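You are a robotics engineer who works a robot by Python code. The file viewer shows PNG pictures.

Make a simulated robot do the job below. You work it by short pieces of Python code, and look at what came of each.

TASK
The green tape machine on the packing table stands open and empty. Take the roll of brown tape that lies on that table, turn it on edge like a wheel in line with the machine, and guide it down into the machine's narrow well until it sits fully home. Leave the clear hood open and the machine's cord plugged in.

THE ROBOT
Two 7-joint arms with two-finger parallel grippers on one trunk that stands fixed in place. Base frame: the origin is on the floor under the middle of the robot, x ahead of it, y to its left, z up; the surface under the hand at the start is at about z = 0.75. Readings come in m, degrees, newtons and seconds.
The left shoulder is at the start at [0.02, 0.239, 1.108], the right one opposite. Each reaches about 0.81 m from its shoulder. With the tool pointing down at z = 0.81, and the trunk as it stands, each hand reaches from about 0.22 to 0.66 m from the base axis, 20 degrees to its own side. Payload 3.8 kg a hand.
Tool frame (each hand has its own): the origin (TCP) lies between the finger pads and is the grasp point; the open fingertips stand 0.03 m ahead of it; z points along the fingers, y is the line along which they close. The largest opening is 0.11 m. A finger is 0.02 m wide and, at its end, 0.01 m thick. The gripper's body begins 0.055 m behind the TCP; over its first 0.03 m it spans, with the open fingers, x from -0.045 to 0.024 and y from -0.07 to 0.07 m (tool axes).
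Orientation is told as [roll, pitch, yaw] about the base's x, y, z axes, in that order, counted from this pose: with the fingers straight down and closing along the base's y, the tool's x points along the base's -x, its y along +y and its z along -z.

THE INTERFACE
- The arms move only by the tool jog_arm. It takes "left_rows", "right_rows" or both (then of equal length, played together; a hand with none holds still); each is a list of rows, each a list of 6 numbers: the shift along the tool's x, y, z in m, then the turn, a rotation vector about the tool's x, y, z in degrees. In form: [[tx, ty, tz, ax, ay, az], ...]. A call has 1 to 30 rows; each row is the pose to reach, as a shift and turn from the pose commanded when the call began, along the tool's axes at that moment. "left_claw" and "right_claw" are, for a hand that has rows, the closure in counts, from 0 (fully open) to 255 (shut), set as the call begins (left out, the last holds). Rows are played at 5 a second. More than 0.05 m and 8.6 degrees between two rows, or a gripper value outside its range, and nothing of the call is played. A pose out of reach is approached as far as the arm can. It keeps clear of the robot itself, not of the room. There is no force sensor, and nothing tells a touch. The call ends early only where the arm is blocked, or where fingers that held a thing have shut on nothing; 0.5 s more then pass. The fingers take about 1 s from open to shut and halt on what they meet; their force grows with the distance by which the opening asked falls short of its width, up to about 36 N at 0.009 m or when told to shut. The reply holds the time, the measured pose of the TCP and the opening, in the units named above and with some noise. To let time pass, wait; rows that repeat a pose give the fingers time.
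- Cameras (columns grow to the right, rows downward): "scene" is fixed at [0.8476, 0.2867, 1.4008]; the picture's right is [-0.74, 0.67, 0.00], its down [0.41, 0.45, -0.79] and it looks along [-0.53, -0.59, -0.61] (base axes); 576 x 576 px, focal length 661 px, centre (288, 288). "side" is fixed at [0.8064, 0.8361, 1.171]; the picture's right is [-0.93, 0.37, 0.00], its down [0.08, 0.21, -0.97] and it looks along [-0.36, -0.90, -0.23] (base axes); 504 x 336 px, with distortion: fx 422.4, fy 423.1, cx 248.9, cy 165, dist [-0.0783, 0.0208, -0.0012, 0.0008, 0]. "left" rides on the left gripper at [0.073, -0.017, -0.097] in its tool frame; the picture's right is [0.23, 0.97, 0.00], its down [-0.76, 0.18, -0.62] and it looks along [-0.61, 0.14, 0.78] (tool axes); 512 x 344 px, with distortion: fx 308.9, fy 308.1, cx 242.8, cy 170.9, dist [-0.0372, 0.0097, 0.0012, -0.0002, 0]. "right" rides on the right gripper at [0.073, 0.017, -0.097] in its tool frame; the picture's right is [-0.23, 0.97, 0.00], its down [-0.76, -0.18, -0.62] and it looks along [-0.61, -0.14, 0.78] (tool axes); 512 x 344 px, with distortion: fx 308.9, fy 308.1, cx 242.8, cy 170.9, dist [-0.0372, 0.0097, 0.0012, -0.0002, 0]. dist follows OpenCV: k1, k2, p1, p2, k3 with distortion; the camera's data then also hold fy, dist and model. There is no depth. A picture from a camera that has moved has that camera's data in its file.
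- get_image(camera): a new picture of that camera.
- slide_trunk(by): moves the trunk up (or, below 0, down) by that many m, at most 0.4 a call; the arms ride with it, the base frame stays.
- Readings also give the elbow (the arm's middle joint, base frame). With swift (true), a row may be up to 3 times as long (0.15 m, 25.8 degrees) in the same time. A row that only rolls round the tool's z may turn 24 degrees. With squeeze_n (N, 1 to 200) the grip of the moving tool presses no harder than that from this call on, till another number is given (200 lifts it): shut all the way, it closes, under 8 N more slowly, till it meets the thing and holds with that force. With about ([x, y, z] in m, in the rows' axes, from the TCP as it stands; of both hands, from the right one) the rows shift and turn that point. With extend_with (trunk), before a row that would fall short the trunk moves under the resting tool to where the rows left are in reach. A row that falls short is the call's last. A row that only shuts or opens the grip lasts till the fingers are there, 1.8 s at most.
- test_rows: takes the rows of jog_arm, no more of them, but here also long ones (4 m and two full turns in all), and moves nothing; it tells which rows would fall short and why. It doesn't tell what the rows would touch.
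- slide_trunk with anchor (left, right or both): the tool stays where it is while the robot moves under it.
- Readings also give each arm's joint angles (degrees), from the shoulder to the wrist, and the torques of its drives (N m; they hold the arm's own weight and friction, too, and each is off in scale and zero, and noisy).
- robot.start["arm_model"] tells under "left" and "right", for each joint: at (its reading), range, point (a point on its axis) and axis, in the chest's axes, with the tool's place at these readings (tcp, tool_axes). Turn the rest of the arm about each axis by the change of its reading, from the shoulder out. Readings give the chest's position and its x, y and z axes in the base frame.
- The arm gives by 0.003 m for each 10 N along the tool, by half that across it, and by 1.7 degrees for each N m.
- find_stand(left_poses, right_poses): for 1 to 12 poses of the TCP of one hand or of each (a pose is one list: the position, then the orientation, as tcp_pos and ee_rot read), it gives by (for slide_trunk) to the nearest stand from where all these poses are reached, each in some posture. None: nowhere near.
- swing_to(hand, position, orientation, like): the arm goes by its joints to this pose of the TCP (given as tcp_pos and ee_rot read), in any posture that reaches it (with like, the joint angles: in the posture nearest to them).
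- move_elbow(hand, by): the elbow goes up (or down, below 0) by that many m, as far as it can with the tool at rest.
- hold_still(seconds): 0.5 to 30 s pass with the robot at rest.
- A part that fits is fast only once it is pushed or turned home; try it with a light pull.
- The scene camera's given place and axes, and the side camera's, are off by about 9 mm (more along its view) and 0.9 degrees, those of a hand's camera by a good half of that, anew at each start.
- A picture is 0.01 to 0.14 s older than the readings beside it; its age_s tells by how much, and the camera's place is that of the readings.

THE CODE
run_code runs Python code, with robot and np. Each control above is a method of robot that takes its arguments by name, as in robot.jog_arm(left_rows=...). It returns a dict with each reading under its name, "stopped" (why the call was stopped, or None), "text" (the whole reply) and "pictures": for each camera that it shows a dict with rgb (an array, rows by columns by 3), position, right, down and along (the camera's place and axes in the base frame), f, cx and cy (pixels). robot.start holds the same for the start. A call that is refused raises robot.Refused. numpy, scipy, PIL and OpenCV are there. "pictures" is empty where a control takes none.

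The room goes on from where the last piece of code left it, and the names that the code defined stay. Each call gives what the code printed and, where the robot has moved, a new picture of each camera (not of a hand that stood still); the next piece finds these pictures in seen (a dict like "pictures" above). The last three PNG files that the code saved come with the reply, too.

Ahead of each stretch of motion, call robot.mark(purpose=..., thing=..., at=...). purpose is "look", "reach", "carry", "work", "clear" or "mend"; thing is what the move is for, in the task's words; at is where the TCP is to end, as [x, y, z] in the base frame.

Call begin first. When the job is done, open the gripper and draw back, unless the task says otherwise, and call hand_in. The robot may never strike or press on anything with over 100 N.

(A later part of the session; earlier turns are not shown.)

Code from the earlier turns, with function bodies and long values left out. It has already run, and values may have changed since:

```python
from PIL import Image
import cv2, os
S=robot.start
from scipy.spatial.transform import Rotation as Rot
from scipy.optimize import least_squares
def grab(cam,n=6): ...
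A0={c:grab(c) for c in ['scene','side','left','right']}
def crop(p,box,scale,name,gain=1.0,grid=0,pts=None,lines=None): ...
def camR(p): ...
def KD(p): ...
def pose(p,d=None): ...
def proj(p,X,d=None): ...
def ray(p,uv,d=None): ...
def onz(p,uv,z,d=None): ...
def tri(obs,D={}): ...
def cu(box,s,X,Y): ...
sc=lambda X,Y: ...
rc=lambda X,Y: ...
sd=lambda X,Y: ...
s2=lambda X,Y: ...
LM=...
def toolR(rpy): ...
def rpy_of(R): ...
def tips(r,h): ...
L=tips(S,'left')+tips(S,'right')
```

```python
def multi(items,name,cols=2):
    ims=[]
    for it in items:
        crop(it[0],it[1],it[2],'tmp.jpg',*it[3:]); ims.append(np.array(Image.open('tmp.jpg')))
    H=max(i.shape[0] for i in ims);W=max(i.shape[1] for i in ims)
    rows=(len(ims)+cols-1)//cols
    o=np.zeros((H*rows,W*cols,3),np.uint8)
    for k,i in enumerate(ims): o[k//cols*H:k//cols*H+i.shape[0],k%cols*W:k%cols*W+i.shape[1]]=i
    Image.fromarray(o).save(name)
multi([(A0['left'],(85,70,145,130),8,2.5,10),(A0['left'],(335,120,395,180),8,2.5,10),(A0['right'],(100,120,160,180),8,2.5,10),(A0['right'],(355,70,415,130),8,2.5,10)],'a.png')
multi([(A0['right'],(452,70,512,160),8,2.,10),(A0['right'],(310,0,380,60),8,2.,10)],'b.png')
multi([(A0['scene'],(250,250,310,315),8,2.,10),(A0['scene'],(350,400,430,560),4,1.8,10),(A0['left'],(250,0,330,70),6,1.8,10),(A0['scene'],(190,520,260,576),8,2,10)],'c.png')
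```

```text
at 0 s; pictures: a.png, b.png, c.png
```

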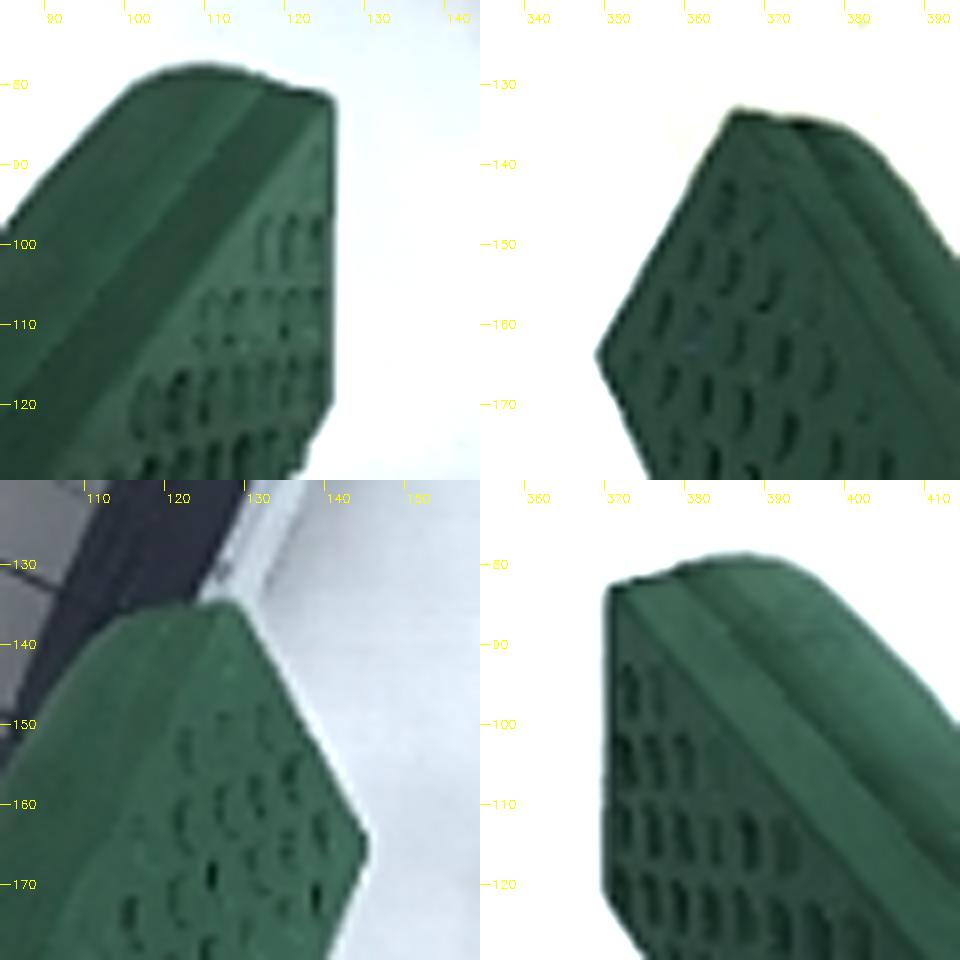

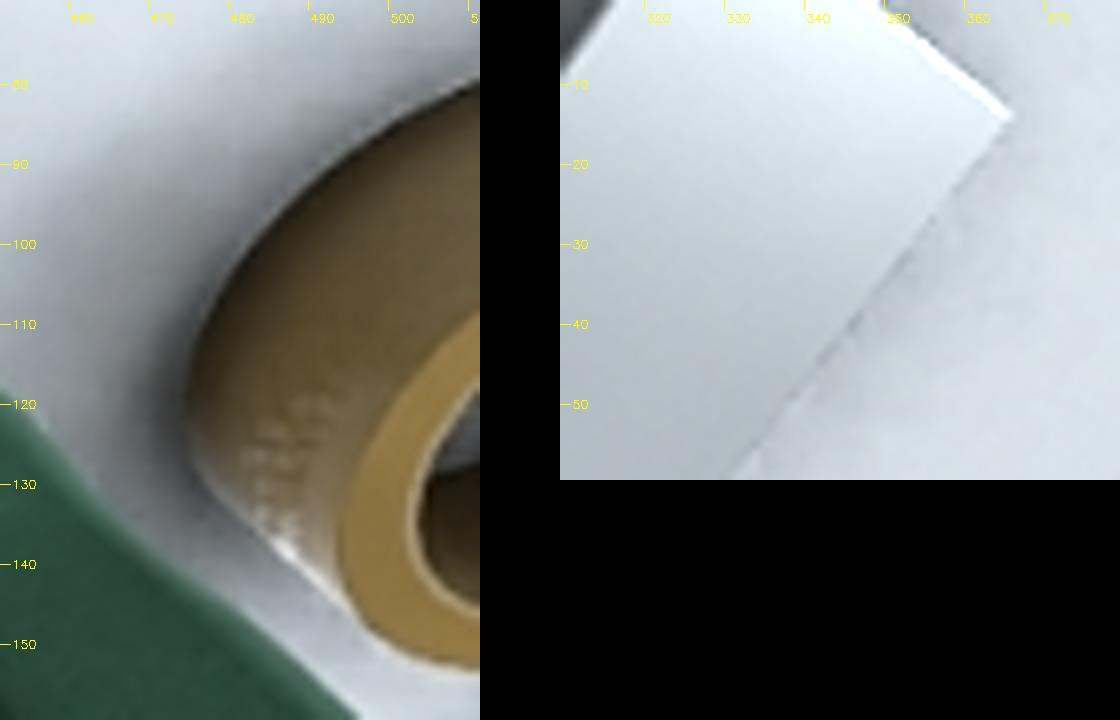

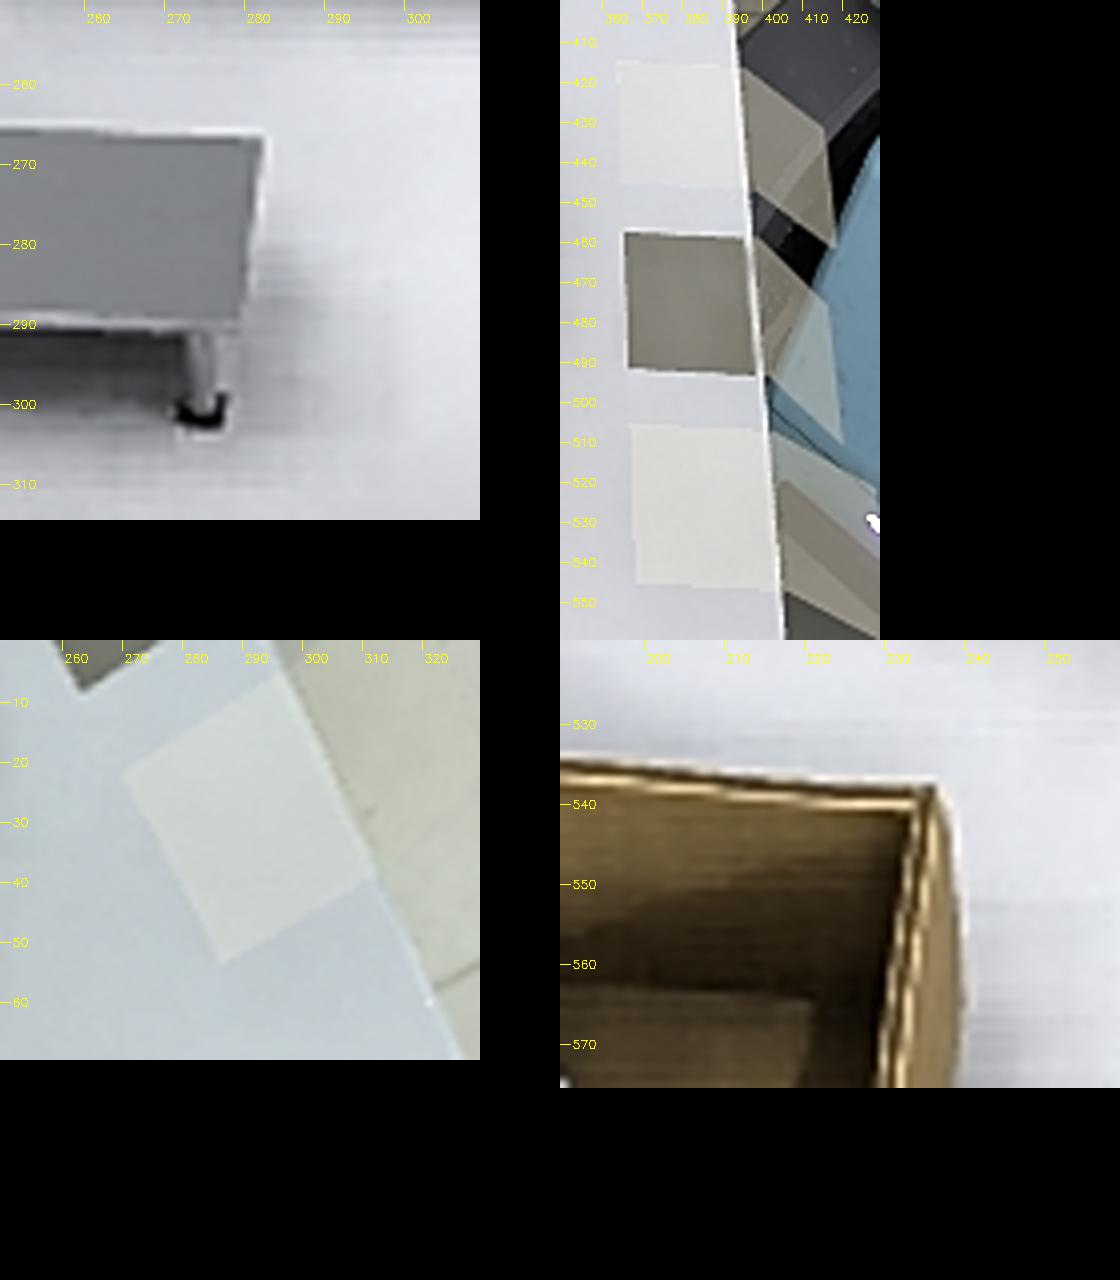

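```python
sa=lambda X,Y:cu((295,180),6,X,Y); sb=lambda X,Y:cu((180,10),8,X,Y); se=lambda X,Y:cu((200,50),11,X,Y)
def HP(r,h): return toolR(r[h+'_ee_rot']),np.array(r[h+'_tcp_pos'],float)
# forward kinematics too
def fk(h,q,chest=None,full=False):
    m=S['arm_model'][h]; R=np.eye(3);t=np.zeros(3);pts=[];Rs=[]
    for i in range(7):
        p=np.array(m['point'][i]);a=np.array(m['axis'][i]);a=a/np.linalg.norm(a)
        pts.append(R@p+t)
        Ri=Rot.from_rotvec(a*np.radians(q[i]-m['at'][i])).as_matrix()
        t=R@(p-Ri@p)+t; R=R@Ri; Rs.append(R@a)
    c=np.array(S['chest position'] if chest is None else chest)
    T=R@np.array(m['tcp'])+t+c; RR=R@np.array(m['tool_axes']).T
    if full: return RR,T,np.array(pts)+c,np.array(Rs)
    return RR,T
# finger obs: (cam key, picture, hand pose, (sx, y, z), uv, sigma)
HL=HP(S,'left');HR=HP(S,'right')
o=.055
FO=[('left',A0['left'],HL,(1,-o),(126.2,81.3),.5),('left',A0['left'],HL,(-1,-o),(126,120),.7),('left',A0['left'],HL,(1,o),(366,132.8),.5),('left',A0['left'],HL,(-1,o),(348.7,164),.5),
('right',A0['right'],HR,(1,-o),(129.3,134.3),.5),('right',A0['right'],HR,(-1,-o),(146,165.5),.5),('right',A0['right'],HR,(1,o),(370.2,82.8),.5),('right',A0['right'],HR,(-1,o),(369.7,121.3),.7),
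('scene',A0['scene'],HL,(-1,-o),sa(155,398),1),('scene',A0['scene'],HL,(1,-o),sa(240,356),1),('scene',A0['scene'],HL,(-1,o),sa(717,745),1.5),
('scene',A0['scene'],HR,(-1,-o),sb(208,553),1),('scene',A0['scene'],HR,(1,-o),sb(290,530),1),('scene',A0['scene'],HR,(-1,o),sb(592,738),1),
('side',A0['side'],HL,(-1,-o),se(237,738),.7),('side',A0['side'],HL,(1,-o),se(328,733),.6),('side',A0['side'],HL,(0,o+.005),se(503,803),.6),('side',A0['side'],HR,(0,-o-.004),se(375,591),.6)]
# hand-camera mount (nominal) in tool axes from pictures
for h,H in(('left',HL),('right',HR)):
    R,t=pose(S['pictures'][h]); print(h,(t-H[1])@H[0],(H[0].T@R).T)
LM2=dict(LM); LM2.pop('rolltop')
LM2['tray']={'scene':cu((250,250),8,240,326),'right':cu((310,0),8,1014-560,117),'side':sd(1176,286)}
LM2['t1']={'scene':cu((350,400),4,628-560,367),'left':cu((250,0),6,81,694-640)}
LM2['t2']={'scene':cu((350,400),4,629-560,423),'left':cu((250,0),6,122,769-640)}
LM2['t3']={'scene':cu((350,400),4,635-560,583),'left':cu((250,0),6,222,964-640)}
LM2['box']={'scene':cu((190,520),8,935-560,787-640),'left':(218,116.5),'side':sd(508,643)}
sr=lambda X,Y:cu((220,390),8,X,Y); lr=lambda X,Y:cu((120,0),8,X,Y); rr=lambda X,Y:cu((452,70),8,X,Y)
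# circle obs: cam, (radius kind, top/bottom), pts
CO=[('scene','o',1,[sr(498,104),sr(140,385),sr(857,385),sr(500,677),sr(773,564),sr(684,628)]),
('scene','i',1,[sr(498,171),sr(233,385),sr(763,385),sr(498,593)]),
('scene','o',0,[sr(500,879)]),('scene','i',0,[sr(500,379)]),
('left','o',1,[lr(117,250),lr(500,638),lr(809,320),lr(738,100),lr(140,371)]),
('left','i',1,[lr(207,270),lr(440,31),lr(722,330),lr(490,561)]),
('left','i',0,[lr(535,461),lr(279,190)]),('left','o',0,[lr(825,230)]),
('right','o',1,[rr(337,530),rr(470,671),rr(470,318)]),('right','o',0,[rr(186,405),rr(470,81),rr(300,182)]),('right','i',1,[rr(418,520)]),
('side','o',1,[sd(689,515),sd(1025,510),sd(860,450)]),('side','i',1,[sd(730,510),sd(983,505),sd(856,556),sd(856,461)]),('side','o',0,[sd(860,722)])]
names=list(LM2); cams=['scene','side','left','right']
X0=np.array([tri([(c,A0[c],uv) for c,uv in LM2[k].items()])[0] for k in names])
th=np.linspace(0,2*np.pi,181)
def dist_poly(q,pts):
    a=q[:-1];b=q[1:];out=[]
    for p in pts:
        d=b-a; s=np.clip(((p-a)*d).sum(1)/((d*d).sum(1)+1e-12),0,1); e=a+s[:,None]*d-p; n=np.linalg.norm(e,axis=1); i=n.argmin()
        out.append(n[i]*np.sign(d[i,0]*e[i,1]-d[i,1]*e[i,0]))
    return np.array(out)
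def unpack(x):
    D={c:x[6*i:6*i+6] for i,c in enumerate(cams)}
    return D,x[24],x[25],x[26:31],x[31:].reshape(-1,3)
def res(x):
    D,w,zt,roll,X=unpack(x); r=[]
    for c in cams:
        k=1 if c in('scene','side') else .55
        r+=list(D[c][:3]/(np.array([.006,.006,.01])*k))+list(D[c][3:]/(np.radians(.7)*k))
    r+=[(w-.0095)/.001,(zt-.75)/.01]
    for c,p,H,(sx,y),uv,s in FO:
        r+=list((proj(p,H[1]+H[0]@np.array([sx*w,y,.03]),D[c])[0]-uv)/s)
    for k,P_ in zip(names,X):
        for c,uv in LM2[k].items(): r+=list((proj(A0[c],P_,D[c])[0]-uv)/.6)
        if k in('t1','t2','t3'): r.append((P_[2]-zt)/.0005)
        if k in('c1','c2','c3','c4'): r.append((P_[2]-zt-.001)/.001)
    zs=X[:4,2]; r+=list((zs-zs.mean())/.0005)
    cx,cy,Ro,Ri,h=roll
    for c,kind,top,pts in CO:
        rad=Ro if kind=='o' else Ri
        q=proj(A0[c],np.c_[cx+rad*np.cos(th),cy+rad*np.sin(th),np.full_like(th,zt+h*top)],D[c])
        r+=list(dist_poly(q,np.array(pts))/.5)
    return np.array(r)
x0=np.r_[np.zeros(24),.0095,.75,.53,-.087,.05,.038,.05,X0.ravel()]
sol=least_squares(res,x0,x_scale=.01)
sol=least_squares(res,sol.x,x_scale=.01,loss='soft_l1')
D,w,zt,roll,X=unpack(sol.x)
cov=np.linalg.inv(sol.jac.T@sol.jac); sig=np.sqrt(np.diag(cov))
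for c in cams: print(c,D[c][:3],np.degrees(D[c][3:]))
print('w',w,'zt',zt,sig[25],'roll',roll,sig[26:31])
for k,P_,s in zip(names,X,sig[31:].reshape(-1,3)): print(k,P_,s)
rr_=res(sol.x); print(np.sqrt((rr_**2).mean()),np.round(rr_,1))
W=X[:4]
for i in range(4):
    d=W[(i+1)%4]-W[i]; print(np.linalg.norm(d),np.degrees(np.arctan2(d[1],d[0])))
print(W.mean(0))
```

```text
left [ 0.0743 -0.0166 -0.0964] [[ 0.2283  0.9736 -0.0006]
 [-0.7608  0.1781 -0.624 ]
 [-0.6075  0.1429  0.7814]]
right [ 0.0725  0.0202 -0.0973] [[-0.2291  0.9734 -0.0006]
 [-0.7607 -0.1794 -0.6238]
 [-0.6073 -0.1425  0.7816]]
scene [-0.0026  0.0022  0.0071] [-0.7027 -0.8115 -0.5591]
side [0.001  0.0047 0.0132] [-0.0649  0.6848  0.0086]
left [-0.0029  0.002   0.0039] [ 0.3147 -0.1269 -0.0126]
right [-0.006  -0.0009  0.004 ] [-0.0975  0.1482  0.2659]
w 0.009493258150902873 zt 0.7513084391270881 0.0019767418355302407 roll [ 0.5314 -0.0898  0.0506  0.0376  0.0473] [0.0012 0.001  0.0003 0.0003 0.0006]
w_back_far [ 0.5308 -0.5891  0.8087] [0.0014 0.0017 0.0017]
w_front_far [ 0.4506 -0.5106  0.8088] [0.0013 0.0013 0.0016]
w_front_near [ 0.4964 -0.4646  0.809 ] [0.0012 0.0012 0.0016]
w_back_near [ 0.5753 -0.5437  0.8092] [0.0015 0.0015 0.0017]
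button [ 0.4212 -0.474   0.8116] [0.0011 0.0011 0.0017]
top_front_near [ 0.4621 -0.412   0.8086] [0.0012 0.0011 0.0016]
top_front_far [ 0.3965 -0.4764  0.8096] [0.0011 0.0011 0.0017]
c1 [ 0.6542 -0.495   0.7527] [0.0017 0.0019 0.0021]
c2 [ 0.6255 -0.4542  0.7522] [0.0016 0.0016 0.002 ]
c3 [ 0.6462 -0.4396  0.7523] [0.0017 0.0017 0.0021]
c4 [ 0.6748 -0.48    0.7527] [0.0018 0.0018 0.0021]
tray [ 0.3418 -0.3148  0.7783] [0.0011 0.001  0.0018]
t1 [0.4856 0.0039 0.7514] [0.0014 0.0013 0.002 ]
t2 [0.4981 0.0163 0.7512] [0.0014 0.0013 0.002 ]
t3 [0.5323 0.0504 0.7512] [0.0014 0.0015 0.002 ]
box [ 0.6467 -0.0241  0.7971] [0.0021 0.0025 0.0044]
1.811944835380847 [-0.4  0.4  0.7 -1.  -1.2 -0.8  0.2  0.8  1.3 -0.1  1.   0.  -0.9  0.6  0.7  0.8 -0.3 -0.  -1.8 -0.3  0.7 -0.3  0.4  0.7 -0.   0.1  0.   0.5  0.1  0.3 -0.1
 -0.4 -0.1 -0.3 -0.1  0.5  0.3  0.1 -0.1 -0.4 -0.3 -0.4 -0.   0.2  0.7 -0.5 -0.5  0.   0.3  0.2  0.6 -0.1 -0.  -0.6  0.6 -0.3  0.1 -0.2 -1.4  0.  -0.3 -0.1
 -0.3 -0.7  0.4  0.3  1.3 -0.  -0.9 -0.7  0.5 -0.1  3.   0.   0.1  0.5 -0.2 -0.   0.1 -0.1 -0.   0.3 -0.2 -1.6 -2.7  0.1  0.5  0.2 -0.2  0.3 -0.1 -0.1  0.2
 -0.3  0.  -0.  -0.7  0.4  0.6  0.1 -0.2  0.4 -0.   0.2  0.4  0.6 -0.6  0.4  0.1 -0.   0.3  0.2  0.2 -0.1  0.3 -0.  -0.3 -0.1 -0.   0.3 -0.1 -0.1  0.1 -1.1
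 -0.  -0.5  0.2  0.  -1.   0.4 -0.3  0.4 -0.1 -0.5  0.2 -0.3 -2.4  1.1 -0.1  0.2 -0.1 -0.2  0.1  0.2 -0.3 -0.1  0.3 -0.2 -0.3 -0.3  0.7  0.1 -0.2  0.5  0.
 -4.  23.9  2.2  1.4 -0.4 -0.3  0.2  0.5 -0.5 -0.1 -1.  -1.2  0.4  0.2 -0.2  0.3 -0.3 -0.1  0.1 -0.1  0.4  0.3  0.2  0.5  0.1  0.3  1.2 -0.1 -0.4  0.1 -0.4
  0.5 -0.5 -0.4 -0.   0.7 -0.4 -1.8  0.3  0.5  0.2  0.5 -0.2  0.  -0.7 -0.4  0.4]
0.11229677999692948 135.6228024004251
0.06493724821359918 45.140349152317256
0.11171512945769878 -45.06509194283647
0.06359478800574378 -134.33846840145623
[ 0.5133 -0.527   0.8089]
at 0 s; pictures: none, as the robot has not moved
```

```python
from scipy.spatial.transform import Slerp
WC=W.mean(0); ub=np.array([.7071,-.7071,0]); un=np.array([.7071,.7071,0]); up=np.array([0,0,1.])
def onplane(p,uv,P0,n,d=None):
    t,v=ray(p,uv,d); return t+v*(((P0-t)@n)/(v@n))[:,None]
mach=lambda X:np.c_[(np.atleast_2d(X)-WC)@ub,(np.atleast_2d(X)-WC)@un,np.atleast_2d(X)[:,2]]
print('rollers',mach(onplane(A0['scene'],[sc(413,326),sc(693,333),sc(413,303),sc(693,310)],WC-un*.030,un,D['scene'])))
print('hood far edge',mach(onplane(A0['scene'],[s2(130,210),s2(275,540)],WC-un*.046,un,D['scene'])))
print('corners',mach(X[4:7]))
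CMD={'left':(toolR([0,0,0]),np.array([.4863,-.0184,1.0823])),'right':(toolR([0,0,0]),np.array([.3054,-.4504,1.0716]))}
def rows_for(h,poses):
    R0,t0=CMD[h]
    return [[float(a) for a in np.r_[(t-t0)@R0,np.degrees(Rot.from_matrix(R0.T@R).as_rotvec())]] for R,t in poses]
# one-hand way: wall pinch, tool level along the machine's cross axis
for zdir in(-un,):
    for ys in(1,-1):
        y=up*ys; R=np.array([np.cross(y,zdir),y,zdir]).T
        for h in('left','right'):
            try: print(h,ys,robot.find_stand(**{h+'_poses':[[*map(float,WC[:2]-zdir[:2]*.015),.858,*map(float,rpy_of(R))]]})['text'])
            except Exception as e: print(e)
pl=[(toolR([0,0,0]),np.array([.5314,-.046,.86])),(toolR([0,0,0]),np.array([.5314,-.046,.792])),(toolR([0,0,0]),np.array([.5314,-.046,.84])),(toolR([-45,0,0]),np.array([.49,-.14,.90])),(toolR([-90,0,0]),np.array([.44,-.24,.91]))]
print(robot.test_rows(left_rows=rows_for('left',pl))['text'])
pr=[(toolR([0,0,0]),np.array([.44,-.257,1.07])),(toolR([0,0,0]),np.array([.44,-.257,1.005])),(toolR([0,0,-45]),np.array([.513,-.527,.95])),(toolR([0,0,-45]),np.array([.513,-.527,.855]))]
print(robot.test_rows(right_rows=rows_for('right',pr))['text'])
```

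```text
rollers [[ 0.0292 -0.03    0.7674]
 [-0.0282 -0.03    0.7683]
 [ 0.0281 -0.03    0.7731]
 [-0.029  -0.03    0.7741]]
hood far edge [[ 0.0943 -0.046   0.9567]
 [ 0.0703 -0.046   0.8141]]
corners [[-0.1026 -0.0277  0.8116]
 [-0.1175  0.0451  0.8086]
 [-0.1183 -0.0468  0.8096]]
left 1 by: None
right 1 by: None
left -1 by: None
right -1 by: None
every row is in reach
every row is in reach
at 0 s; pictures: scene, side
```

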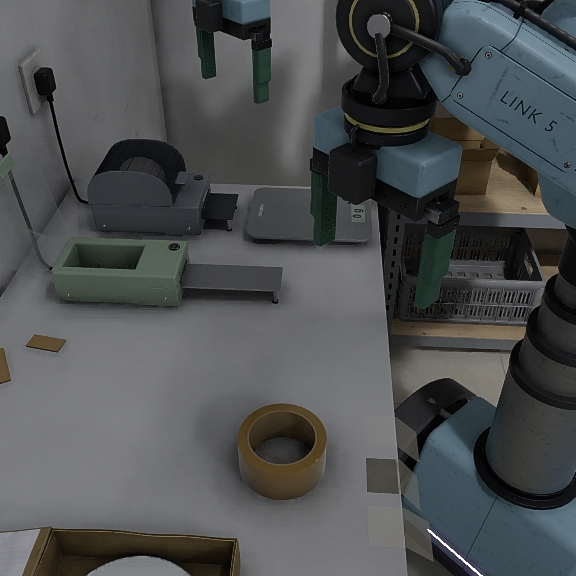

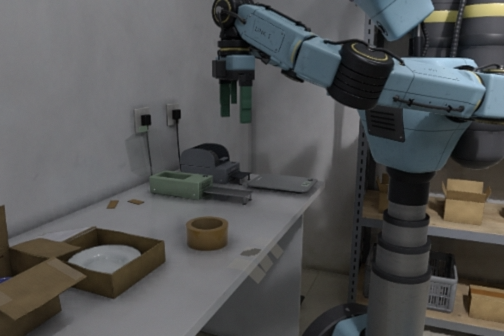

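```python
def ik(h,q,R,t,chest=None):
    q=np.array(q,float); rg=np.array(S['arm_model'][h]['range'])
    for it in range(40):
        RR,T,pts,ax=fk(h,q,chest,True)
        e=np.r_[t-T,.2*Rot.from_matrix(R@RR.T).as_rotvec()]
        if np.linalg.norm(e)<1e-5: break
        J=np.r_[np.cross(ax,T-pts).T,.2*ax.T]
        q=np.clip(q+np.degrees(J.T@np.linalg.solve(J@J.T+1e-5*np.eye(6),e)),rg[:,0],rg[:,1])
    return q,np.linalg.norm(e),pts
def sim(h,q,poses,every=2):
    for i,(R,t) in enumerate(poses):
        q,e,pts=ik(h,q,R,t)
        if i%every==every-1 or i==len(poses)-1: print(np.round(t,3),np.round(rpy_of(R)),np.round(q),round(e,4),'elb',np.round(pts[3],2))
    return q
def ss(u): u=np.clip(u,0,1); return u*u*(3-2*u)
def bez(P,s):
    P=[np.array(p,float) for p in P]
    while len(P)>1: P=[a*(1-s)+b*s for a,b in zip(P[:-1],P[1:])]
    return P[0]
def path(P,R0,R1,n,r0=0,r1=1):
    s=np.linspace(0,1,400); C=np.array([bez(P,a) for a in s]); l=np.r_[0,np.cumsum(np.linalg.norm(np.diff(C,axis=0),axis=1))]; l/=l[-1]
    sl=Slerp([0,1],Rot.from_matrix([R0,R1])); out=[]
    for i in range(1,n+1):
        u=i/n; out.append((sl(float(ss((u-r0)/(r1-r0)))).as_matrix(),bez(P,np.interp(ss(u),l,s))))
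    return out
Rd=toolR([0,0,0]); G=np.array([.5314,-.0461,.792])
p1=path([CMD['left'][1],G+[0,0,.2],G+[0,0,.12],G],Rd,Rd,12)
q=sim('left',S['left_joint angles'],p1,3)
for rpy,Hc in(([-90,0,0],[.45,-.25,.94]),([-70,0,0],[.45,-.23,.93]),([-70,0,-15],[.44,-.22,.92])):
    Rh=toolR(rpy); Hc=np.array(Hc); Tl=Hc-Rh@np.array([0,-.0437,.017])
    print(rpy); sim('left',q,path([G,G+[0,0,.12],Tl],Rd,Rh,20,.15,1),4)
    Rr=toolR([rpy[0]+90,0,rpy[2]]); Tr=Hc-Rr[:,2]*.05
    qr=sim('right',S['right_joint angles'],path([CMD['right'][1],Tr-Rr[:,2]*.1,Tr],Rd,Rr,12),4)
    sim('right',qr,path([Tr,[*WC[:2],1.02],[*WC[:2],.866]],Rr,toolR([0,0,-45]),12),4)
```

```text
[ 0.504 -0.029  1.041] [0. 0. 0.] [  92.   -2.  -67.   60.   80. -111.   60.] 0.0 elb [0.34 0.2  1.13]
[ 0.527 -0.043  0.941] [0. 0. 0.] [  84.   -5.  -72.   54.   74. -101.   56.] 0.0 elb [0.34 0.18 1.08]
[ 0.531 -0.046  0.839] [0. 0. 0.] [ 75.  -6. -77.  48.  70. -91.  53.] 0.0 elb [0.33 0.17 1.04]
[ 0.531 -0.046  0.792] [0. 0. 0.] [ 72.  -8. -79.  43.  68. -86.  50.] 0.0 elb [0.32 0.16 1.02]
[-90, 0, 0]
[ 0.53  -0.049  0.819] [-1.  0.  0.] [ 74.  -7. -78.  47.  69. -88.  52.] 0.0 elb [0.33 0.17 1.03]
[ 0.516 -0.082  0.871] [-19.   0.   0.] [ 72.  -0. -69.  62.  74. -83.  57.] 0.0 elb [0.33 0.21 1.02]
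[ 0.487 -0.149  0.895] [-49.   0.   0.] [ 60.   2. -59.  73.  79. -64.  54.] 0.0 elb [0.31 0.23 0.96]
[ 0.461 -0.208  0.898] [-77.   0.   0.] [ 45.  -4. -50.  71.  90. -47.  32.] 0.0 elb [0.26 0.19 0.9 ]
[ 0.45  -0.233  0.896] [-90.   0.   0.] [ 38. -11. -44.  64. 100. -46.  13.] 0.0 elb [0.23 0.16 0.88]
[ 0.349 -0.39   1.074] [0. 0. 0.] [-13. 116.  25. 113. 118. -90.  31.] 0.0 elb [ 0.08 -0.52  1.25]
[ 0.428 -0.28   1.05 ] [0. 0. 0.] [-34. 138.  36. 104. 126. -74.  38.] 0.0 elb [ 0.18 -0.44  1.3 ]
[ 0.45 -0.25  0.99] [0. 0. 0.] [-44. 144.  37. 102. 124. -65.  41.] 0.0 elb [ 0.22 -0.41  1.29]
[ 0.47  -0.339  0.995] [  0.   0. -12.] [-43. 137.  31.  94. 124. -70.  39.] 0.0 elb [ 0.21 -0.45  1.27]
[ 0.506 -0.495  0.949] [  0.   0. -33.] [-54. 132.  28.  67. 127. -71.  33.] 0.0 elb [ 0.22 -0.47  1.22]
[ 0.513 -0.527  0.866] [  0.   0. -45.] [-66. 136.  22.  57. 137. -62.  34.] 0.0058 elb [ 0.25 -0.46  1.18]
[-70, 0, 0]
[ 0.53  -0.048  0.816] [-1.  0.  0.] [ 73.  -7. -78.  47.  69. -88.  52.] 0.0 elb [0.33 0.17 1.02]
[ 0.518 -0.071  0.867] [-15.   0.   0.] [ 73.  -0. -70.  60.  73. -86.  56.] 0.0 elb [0.33 0.21 1.02]
[ 0.489 -0.127  0.894] [-38.   0.   0.] [ 65.   3. -62.  73.  76. -72.  59.] 0.0 elb [0.32 0.23 0.98]
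[ 0.461 -0.178  0.897] [-60.   0.   0.] [ 53.   2. -57.  77.  79. -56.  52.] 0.0 elb [0.29 0.22 0.93]
[ 0.45  -0.199  0.895] [-70.   0.   0.] [ 47.  -1. -54.  77.  83. -49.  44.] 0.0 elb [0.27 0.21 0.9 ]
[ 0.353 -0.394  1.068] [5. 0. 0.] [-13. 114.  25. 110. 120. -89.  28.] 0.0 elb [ 0.08 -0.53  1.24]
[ 0.431 -0.289  1.032] [15.  0.  0.] [-37. 130.  36. 102. 133. -69.  29.] 0.0 elb [ 0.17 -0.48  1.27]
[ 0.45  -0.247  0.977] [20.  0.  0.] [-47. 133.  38. 102. 134. -58.  29.] 0.0 elb [ 0.21 -0.46  1.25]
[ 0.47  -0.336  0.986] [ 15.   2. -12.] [-44. 130.  33.  92. 132. -65.  30.] 0.0 elb [ 0.19 -0.48  1.25]
[ 0.506 -0.494  0.948] [  5.   2. -33.] [-54. 131.  27.  66. 132. -70.  29.] 0.0 elb [ 0.21 -0.47  1.22]
[ 0.513 -0.527  0.866] [  0.   0. -45.] [-66. 136.  21.  57. 138. -62.  34.] 0.005 elb [ 0.25 -0.46  1.18]
[-70, 0, -15]
[ 0.53  -0.048  0.815] [-1.  0. -0.] [ 73.  -7. -78.  46.  69. -88.  52.] 0.0 elb [0.33 0.17 1.02]
[ 0.518 -0.069  0.864] [-15.   2.  -3.] [ 73.  -1. -70.  58.  75. -87.  52.] 0.0 elb [0.33 0.2  1.02]
[ 0.488 -0.122  0.889] [-38.   2.  -8.] [ 65.   1. -61.  66.  83. -77.  47.] 0.0 elb [0.32 0.22 0.99]
[ 0.46  -0.17   0.888] [-60.   1. -13.] [ 55.  -2. -54.  65.  91. -67.  32.] 0.0 elb [0.29 0.2  0.94]
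[ 0.448 -0.19   0.885] [-70.   0. -15.] [ 50.  -5. -50.  62.  96. -65.  22.] 0.0 elb [0.28 0.19 0.92]
[ 0.346 -0.389  1.065] [ 5. -1. -4.] [-12. 112.  24. 113. 118. -88.  34.] 0.0 elb [ 0.07 -0.53  1.23]
[ 0.415 -0.278  1.023] [ 15.  -1. -11.] [-33. 128.  34. 110. 128. -64.  45.] 0.0 elb [ 0.16 -0.48  1.27]
[ 0.436 -0.237  0.967] [ 20.   0. -15.] [-44. 132.  35. 110. 128. -49.  50.] 0.0 elb [ 0.2  -0.47  1.26]
[ 0.46  -0.327  0.979] [ 15.   1. -23.] [-41. 128.  31.  99. 128. -60.  45.] 0.0 elb [ 0.18 -0.48  1.25]
[ 0.504 -0.491  0.949] [  5.   1. -37.] [-53. 130.  27.  68. 130. -69.  35.] 0.0 elb [ 0.21 -0.48  1.22]
[ 0.513 -0.527  0.866] [  0.   0. -45.] [-66. 136.  21.  57. 137. -62.  34.] 0.0056 elb [ 0.25 -0.46  1.18]
at 0 s; pictures: none, as the robot has not moved
```

```python
LOG=[]
def go(left=None,right=None,**kw):
    a={}
    if left is not None: a['left_rows']=rows_for('left',left)
    if right is not None: a['right_rows']=rows_for('right',right)
    t=robot.test_rows(**a)['text']
    if 'every row is in reach' not in t: print('NOT MOVED:',t); raise RuntimeError('reach')
    r=robot.jog_arm(**a,**kw); LOG.append(r)
    if left is not None: CMD['left']=left[-1]
    if right is not None: CMD['right']=right[-1]
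    print(r['text']); 
    if r['stopped']: raise RuntimeError(r['stopped'])
    return r
claw=lambda o:int(round(255*(1-o/.11)))
robot.mark(purpose='reach',thing='roll of brown tape',at=[float(a) for a in G])
r1=go(left=p1,left_claw=claw(.045))
A1={c:grab(c,4) for c in['scene','side','left']}
def circ(c,rad,ax=up):
    ax=np.array(ax,float); a=np.cross(ax,[1,0,0.]); a/=np.linalg.norm(a); b=np.cross(ax,a)
    return np.array(c)+rad*(np.outer(np.cos(th),a)+np.outer(np.sin(th),b))
Ro,Ri,Wd=.0506,.0378,.048
def rollcircs(c,ax): return [circ(np.array(c)+s*Wd/2*np.array(ax),r,ax) for s in(1,-1) for r in(Ro,Ri)]
RC=rollcircs([roll[0],roll[1],zt+.0237],up)
crop(A1['left'],(0,0,512,344),2,'a.png',1.8,20,lines=[proj(A1['left'],l,D['left']) for l in RC[:2]+tips(r1,'left')])
crop(A1['scene'],(220,370,360,520),6,'b.png',1.8,10,lines=[proj(A1['scene'],l,D['scene']) for l in tips(r1,'left')])
```

```text
t: 2.8
left_tcp_pos: [0.5317, -0.0468, 0.7921]
left_ee_rot: [-0.1, 0.2, 0.0]
left_opening: 0.0447
left_joint angles: [74.5, -8.6, -85.8, 41.6, 75.0, -82.9, 50.7]
left_joint torques: [18.1, -2.11, 4.11, 2.08, -0.11, 0.04, 0.02]
left_elbow: [0.3252, 0.16, 1.0246]
right_tcp_pos: [0.3052, -0.452, 1.0714]
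right_ee_rot: [0.0, 0.0, 0.1]
right_opening: 0.11
right_joint angles: [4.1, 97.6, 19.3, 114.2, 107.2, -107.7, 28.0]
right_joint torques: [3.54, 17.74, 8.53, -0.09, -0.02, 0.0, -0.1]
right_elbow: [0.0434, -0.5596, 1.163]
left joints allow a turn about the tool's z of: [220.0, -120.0]
trunk travel left (down, up): [-0.205, 0.365]
chest position: [0.0002, -0.0001, 1.1082]
chest axes: [[1.0, 0.0, 0.0], [0.0, 1.0, 0.0001], [0.0, -0.0001, 1.0]]
at 3 s; pictures: scene, left, side, a.png, b.png
```

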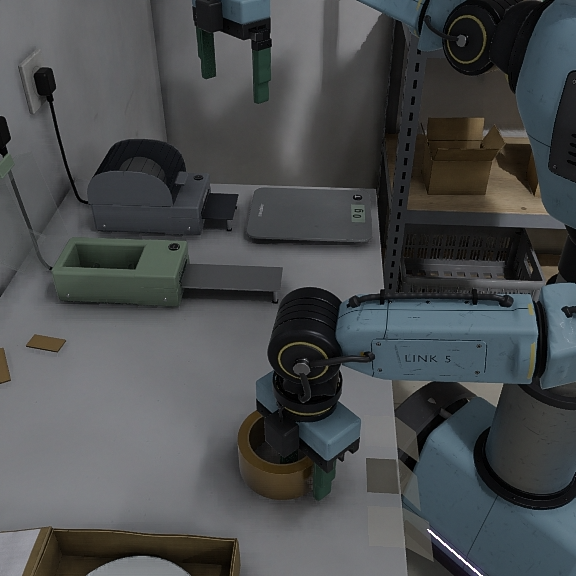

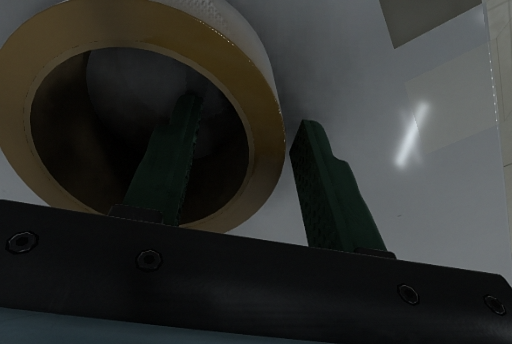

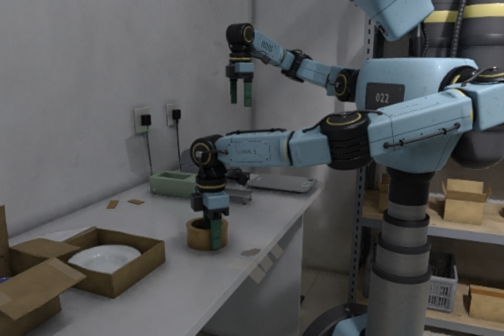

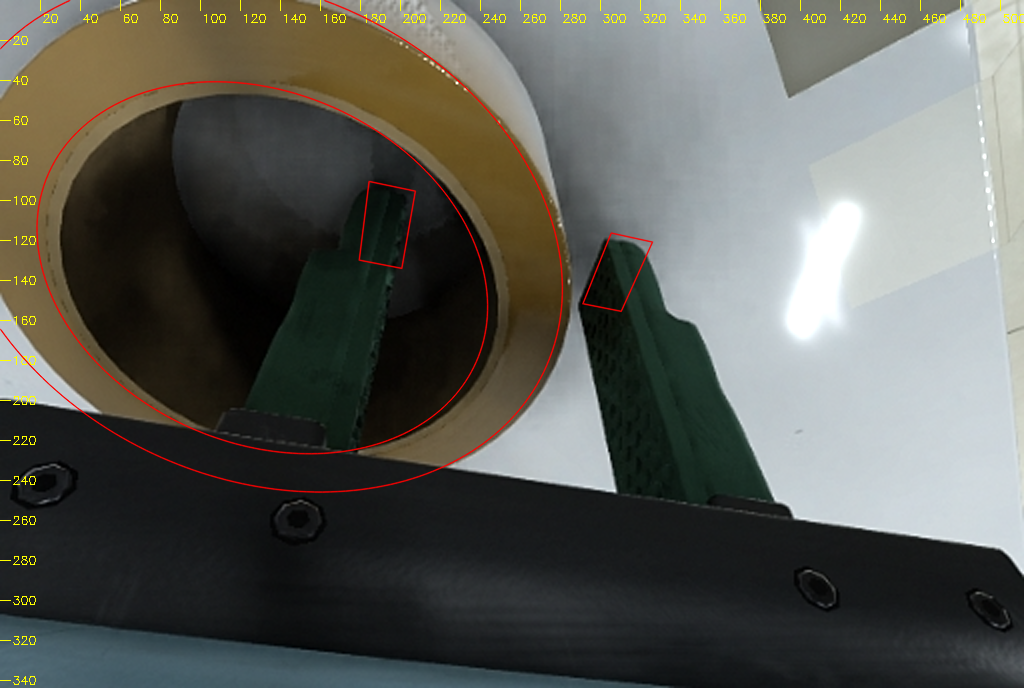

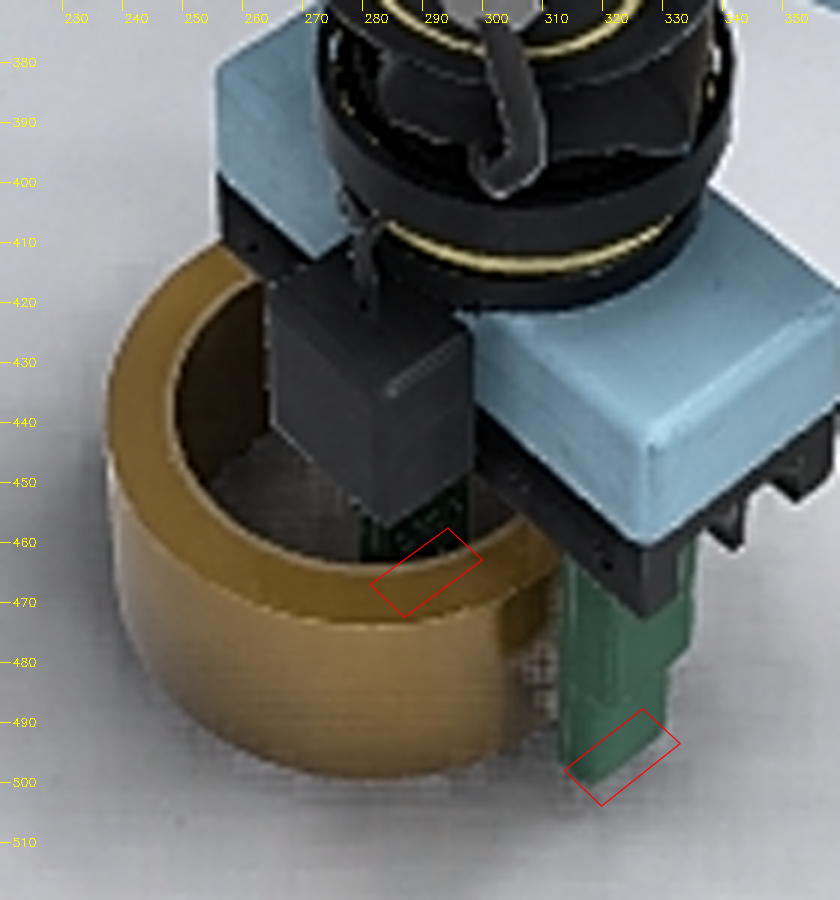

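```python
r2=go(left=[CMD['left']],left_claw=255,squeeze_n=30)
A2={c:grab(c,4) for c in['scene','side','left']}
for r,A in((r1,A1),(r2,A2)):
    H=HP(r,'left'); R,t=pose(A['left']); print((t-H[1])@H[0],fk('left',r['left_joint angles'],r['chest position'])[1])
crop(A2['left'],(0,0,340,260),3,'a.png',2.2,20)
```

```text
t: 4.2
left_tcp_pos: [0.5316, -0.0467, 0.792]
left_ee_rot: [-0.1, 0.2, 0.0]
left_opening: 0.0145
left_joint angles: [74.5, -8.6, -85.8, 41.7, 74.9, -82.9, 50.7]
left_joint torques: [18.62, -1.75, 4.2, 1.81, -0.07, -0.01, 0.06]
left_elbow: [0.3242, 0.1623, 1.0258]
right_tcp_pos: [0.3052, -0.4519, 1.0715]
right_ee_rot: [0.0, 0.0, 0.1]
right_opening: 0.11
right_joint angles: [4.1, 97.6, 19.3, 114.2, 107.2, -107.7, 28.0]
right_joint torques: [3.62, 17.97, 8.39, -0.51, 0.08, -0.05, -0.13]
right_elbow: [0.0434, -0.5596, 1.163]
left joints allow a turn about the tool's z of: [220.0, -120.0]
trunk travel left (down, up): [-0.205, 0.365]
chest position: [0.0002, -0.0, 1.1082]
chest axes: [[1.0, 0.0, 0.0], [0.0, 1.0, 0.0], [0.0, 0.0, 1.0]]
[ 0.0733 -0.0187 -0.0962] [ 0.5324 -0.048   0.7917]
[ 0.0733 -0.0186 -0.0961] [ 0.5324 -0.0481  0.7918]
at 4 s; pictures: scene, left, side, a.png
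```

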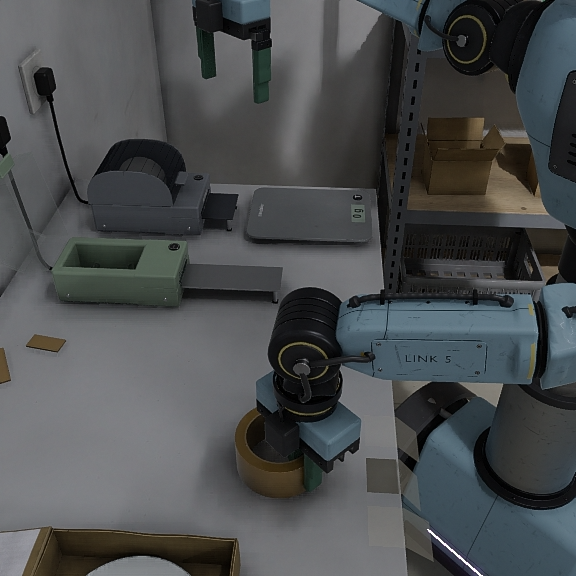

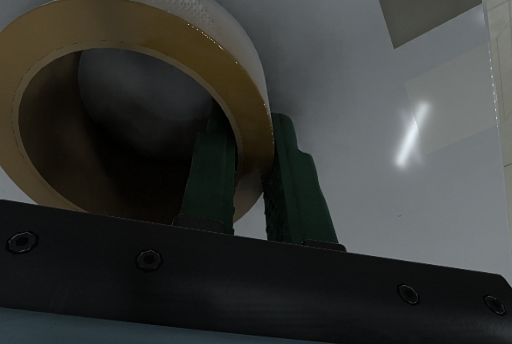

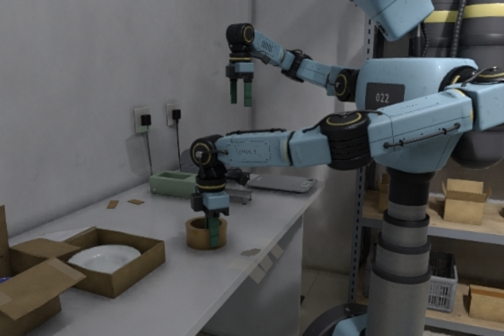

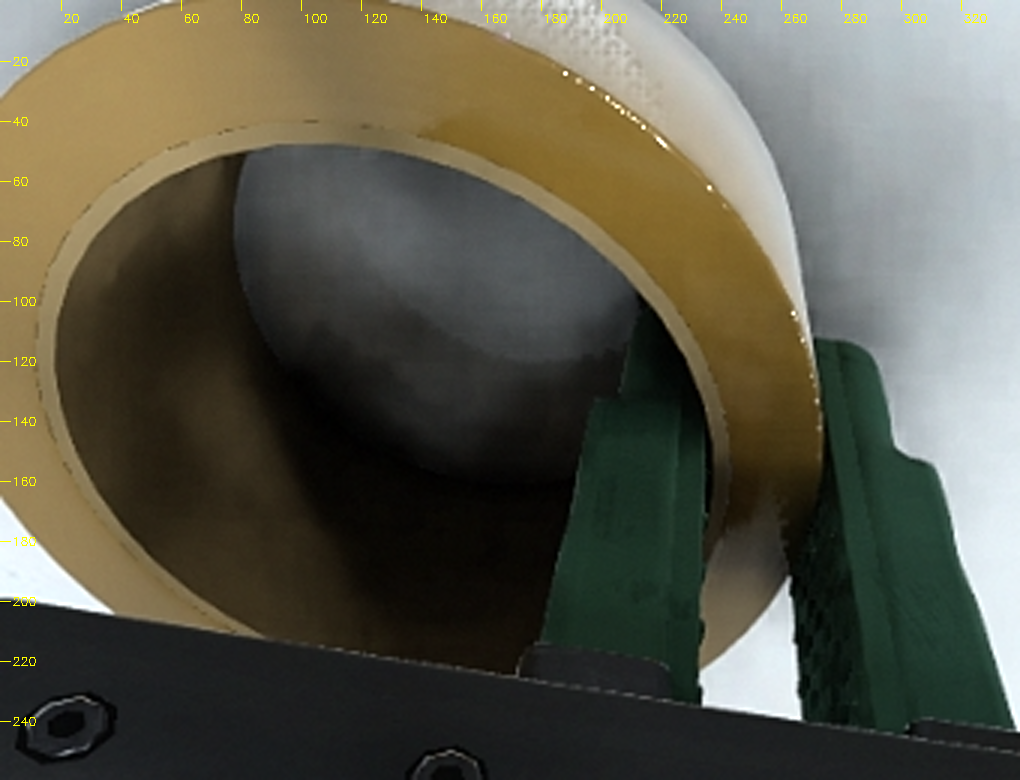

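```python
Rh=toolR([-90,0,0]); Hc=np.array([.45,-.265,.93]); cL=np.array([0,-.0435,.017]); Tl=Hc-Rh@cL
n=20
pl=path([G,G+[0,0,.11],Tl],Rd,Rh,n,.13,1)
Tpre=Hc+[0,0,.108]
pr=path([CMD['right'][1],Tpre+[0,0,.035],Tpre],Rd,Rd,n)
for (R,t),(R2,t2) in zip(pl,pr):
    c=t+R@cL; pts=np.vstack(rollcircs(c,R[:,2])); print(np.round(c,3),round(pts[:,2].min(),3),round(pts[:,2].max(),3),np.round(rpy_of(R),1),np.round(t2,3))
robot.mark(purpose='carry',thing='roll of brown tape',at=[float(a) for a in Tl])
r3=go(left=pl,right=pr,right_claw=claw(.076))
A3={c:grab(c,4) for c in['scene','side','left','right']}
RC=rollcircs(Hc,[0,1,0])
crop(A3['right'],(0,0,512,344),2,'a.png',1.8,20,lines=[proj(A3['right'],l,D['right']) for l in RC+tips(r3,'right')])
crop(A3['scene'],(150,90,330,320),4,'b.png',1.8,10,lines=[proj(A3['scene'],l,D['scene']) for l in RC+tips(r3,'right')])
```

```text
[ 0.531 -0.09   0.777] 0.753 0.801 [0. 0. 0.] [ 0.306 -0.449  1.072]
[ 0.531 -0.09   0.782] 0.758 0.806 [0. 0. 0.] [ 0.31  -0.445  1.072]
[ 0.531 -0.091  0.791] 0.767 0.815 [-0.1  0.   0. ] [ 0.315 -0.439  1.072]
[ 0.53  -0.094  0.804] 0.778 0.829 [-1.7  0.   0. ] [ 0.321 -0.43   1.072]
[ 0.528 -0.1    0.819] 0.791 0.847 [-4.7  0.   0. ] [ 0.329 -0.42   1.072]
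[ 0.524 -0.109  0.835] 0.804 0.867 [-9.  0.  0.] [ 0.338 -0.409  1.071]
[ 0.52  -0.121  0.852] 0.816 0.887 [-14.4   0.    0. ] [ 0.348 -0.396  1.071]
[ 0.514 -0.137  0.867] 0.826 0.907 [-20.6   0.    0. ] [ 0.358 -0.383  1.071]
[ 0.507 -0.153  0.88 ] 0.835 0.925 [-27.6   0.    0. ] [ 0.369 -0.368  1.07 ]
[ 0.5   -0.17   0.891] 0.843 0.94 [-35.   0.   0.] [ 0.381 -0.354  1.069]
[ 0.492 -0.186  0.901] 0.849 0.953 [-42.7   0.    0. ] [ 0.392 -0.34   1.068]
[ 0.485 -0.202  0.909] 0.855 0.964 [-50.4   0.    0. ] [ 0.403 -0.326  1.066]
[ 0.478 -0.216  0.916] 0.86 0.971 [-58.   0.   0.] [ 0.413 -0.312  1.064]
[ 0.472 -0.228  0.921] 0.865 0.977 [-65.3   0.    0. ] [ 0.423 -0.3    1.061]
[ 0.466 -0.239  0.924] 0.869 0.98 [-72.   0.   0.] [ 0.432 -0.288  1.058]
[ 0.46  -0.248  0.927] 0.872 0.981 [-77.9   0.    0. ] [ 0.439 -0.279  1.054]
[ 0.456 -0.255  0.929] 0.875 0.982 [-82.9   0.    0. ] [ 0.445 -0.271  1.05 ]
[ 0.453 -0.261  0.929] 0.878 0.981 [-86.7   0.    0. ] [ 0.449 -0.267  1.044]
[ 0.451 -0.264  0.93 ] 0.879 0.981 [-89.1   0.    0. ] [ 0.45  -0.265  1.04 ]
[ 0.45  -0.265  0.93 ] 0.879 0.981 [-90.   0.   0.] [ 0.45  -0.265  1.038]
t: 8.6
left_tcp_pos: [0.4495, -0.2488, 0.8865]
left_ee_rot: [-90.0, 0.1, 0.2]
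left_opening: 0.0145
left_joint angles: [40.7, -11.5, -48.0, 59.6, 106.6, -43.1, 8.4]
left_joint torques: [15.12, -7.81, 3.39, 6.84, 1.01, 0.14, -0.04]
left_elbow: [0.2375, 0.1556, 0.8852]
right_tcp_pos: [0.4491, -0.267, 1.0372]
right_ee_rot: [0.0, 0.0, 0.1]
right_opening: 0.0763
right_joint angles: [-43.0, 138.6, 44.9, 99.3, 122.1, -76.8, 40.3]
right_joint torques: [8.25, 6.29, 8.44, -1.95, 0.06, 0.01, -0.1]
right_elbow: [0.2097, -0.4356, 1.281]
left joints allow a turn about the tool's z of: [160.0, -190.0]
right joints allow a turn about the tool's z of: [140.0, -220.0]
trunk travel left (down, up): [-0.205, 0.365]
chest position: [0.0006, -0.0003, 1.1082]
chest axes: [[1.0, 0.0, -0.0001], [0.0, 1.0, 0.0001], [0.0001, -0.0001, 1.0]]
at 9 s; pictures: scene, right, left, side, a.png, b.png
```

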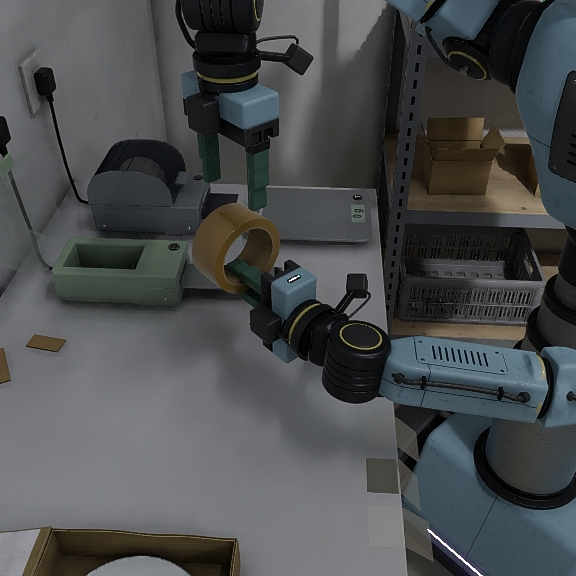

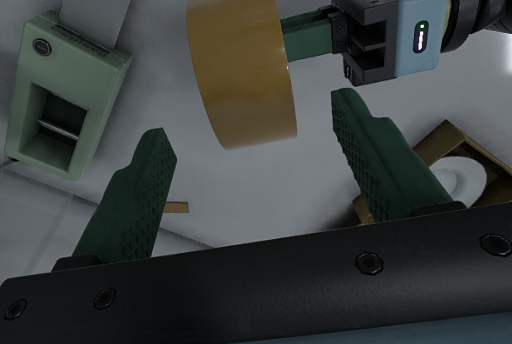

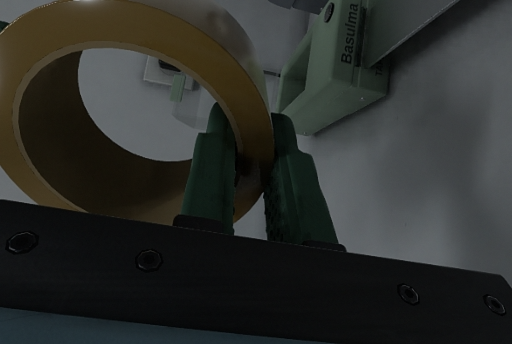

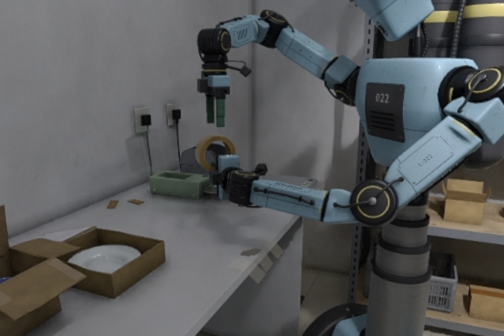

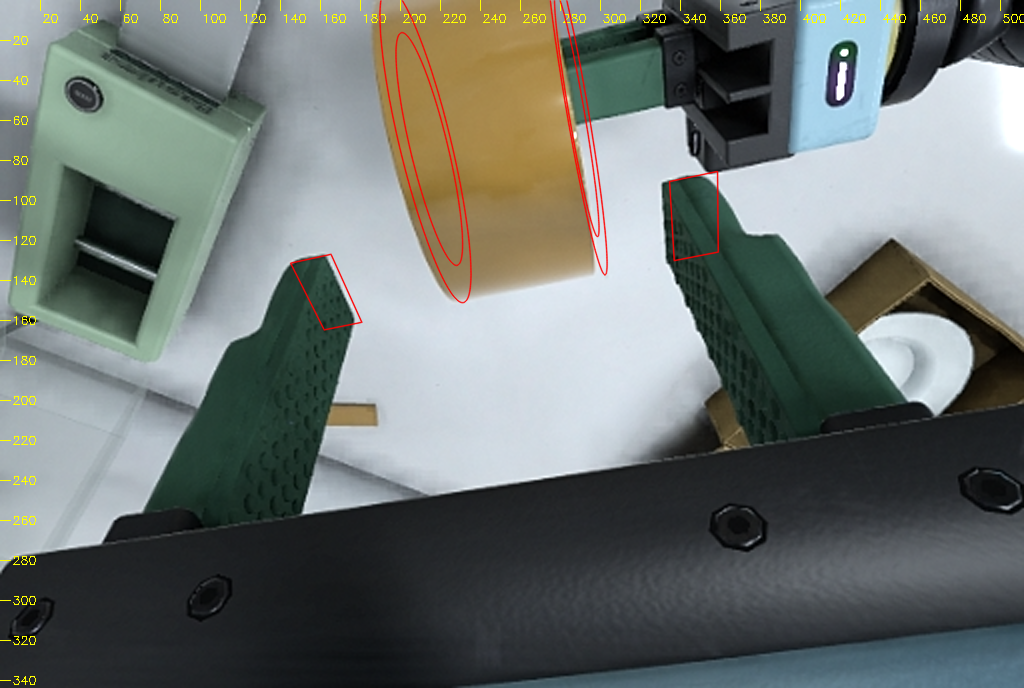

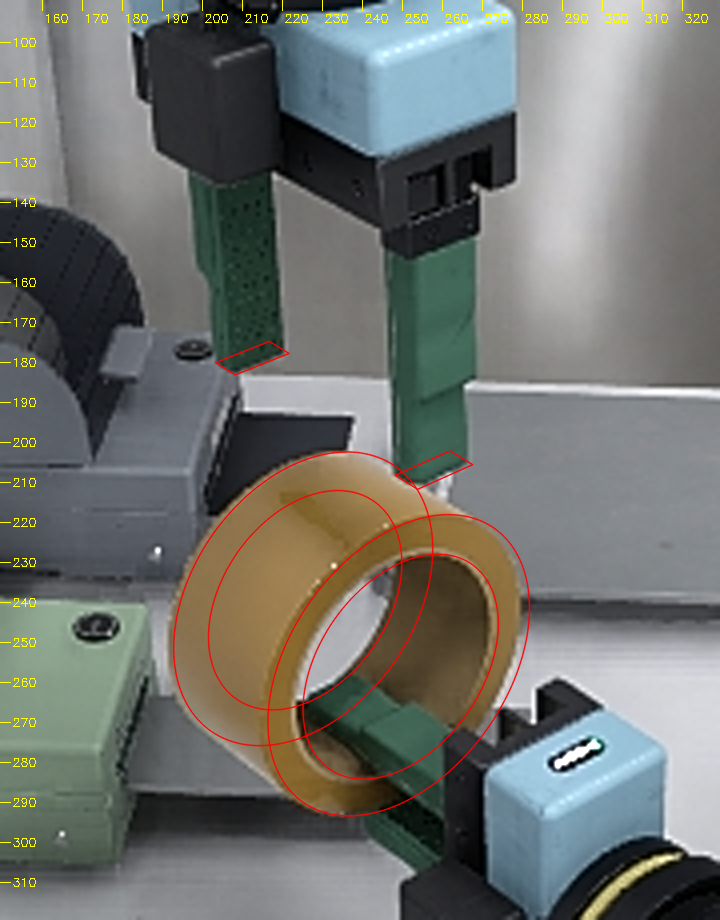

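```python
MOUNT={}
for h,H in(('left',HL),('right',HR)):
    R,t=pose(A0[h],D[h]); MOUNT[h]=(H[0].T@R,(t-H[1])@H[0])
def hc(p,r,h,M=None):
    H=HP(r,h); M=M or MOUNT[h]; R=H[0]@M[0]; q=dict(p); q['position']=H[1]+H[0]@M[1]; q['right'],q['down'],q['along']=R.T; return q
pR=hc(A3['right'],r3,'right'); pL=hc(A3['left'],r3,'left')
RC=rollcircs(Hc+[0,-.002,0],[0,1,0])
crop(pR,(140,0,400,180),4,'a.png',1.8,10,lines=[proj(pR,l) for l in RC[::2]+tips(r3,'right')])
crop(pR,(0,0,150,200),6,'b.png',1.8,10,pts=proj(pR,X[:7]))
crop(pL,(0,0,420,260),3,'c.png',2.2,20,lines=[proj(pL,l) for l in RC],pts=proj(pL,X[:7]))
```

```text
at 9 s; pictures: a.png, b.png, c.png
```

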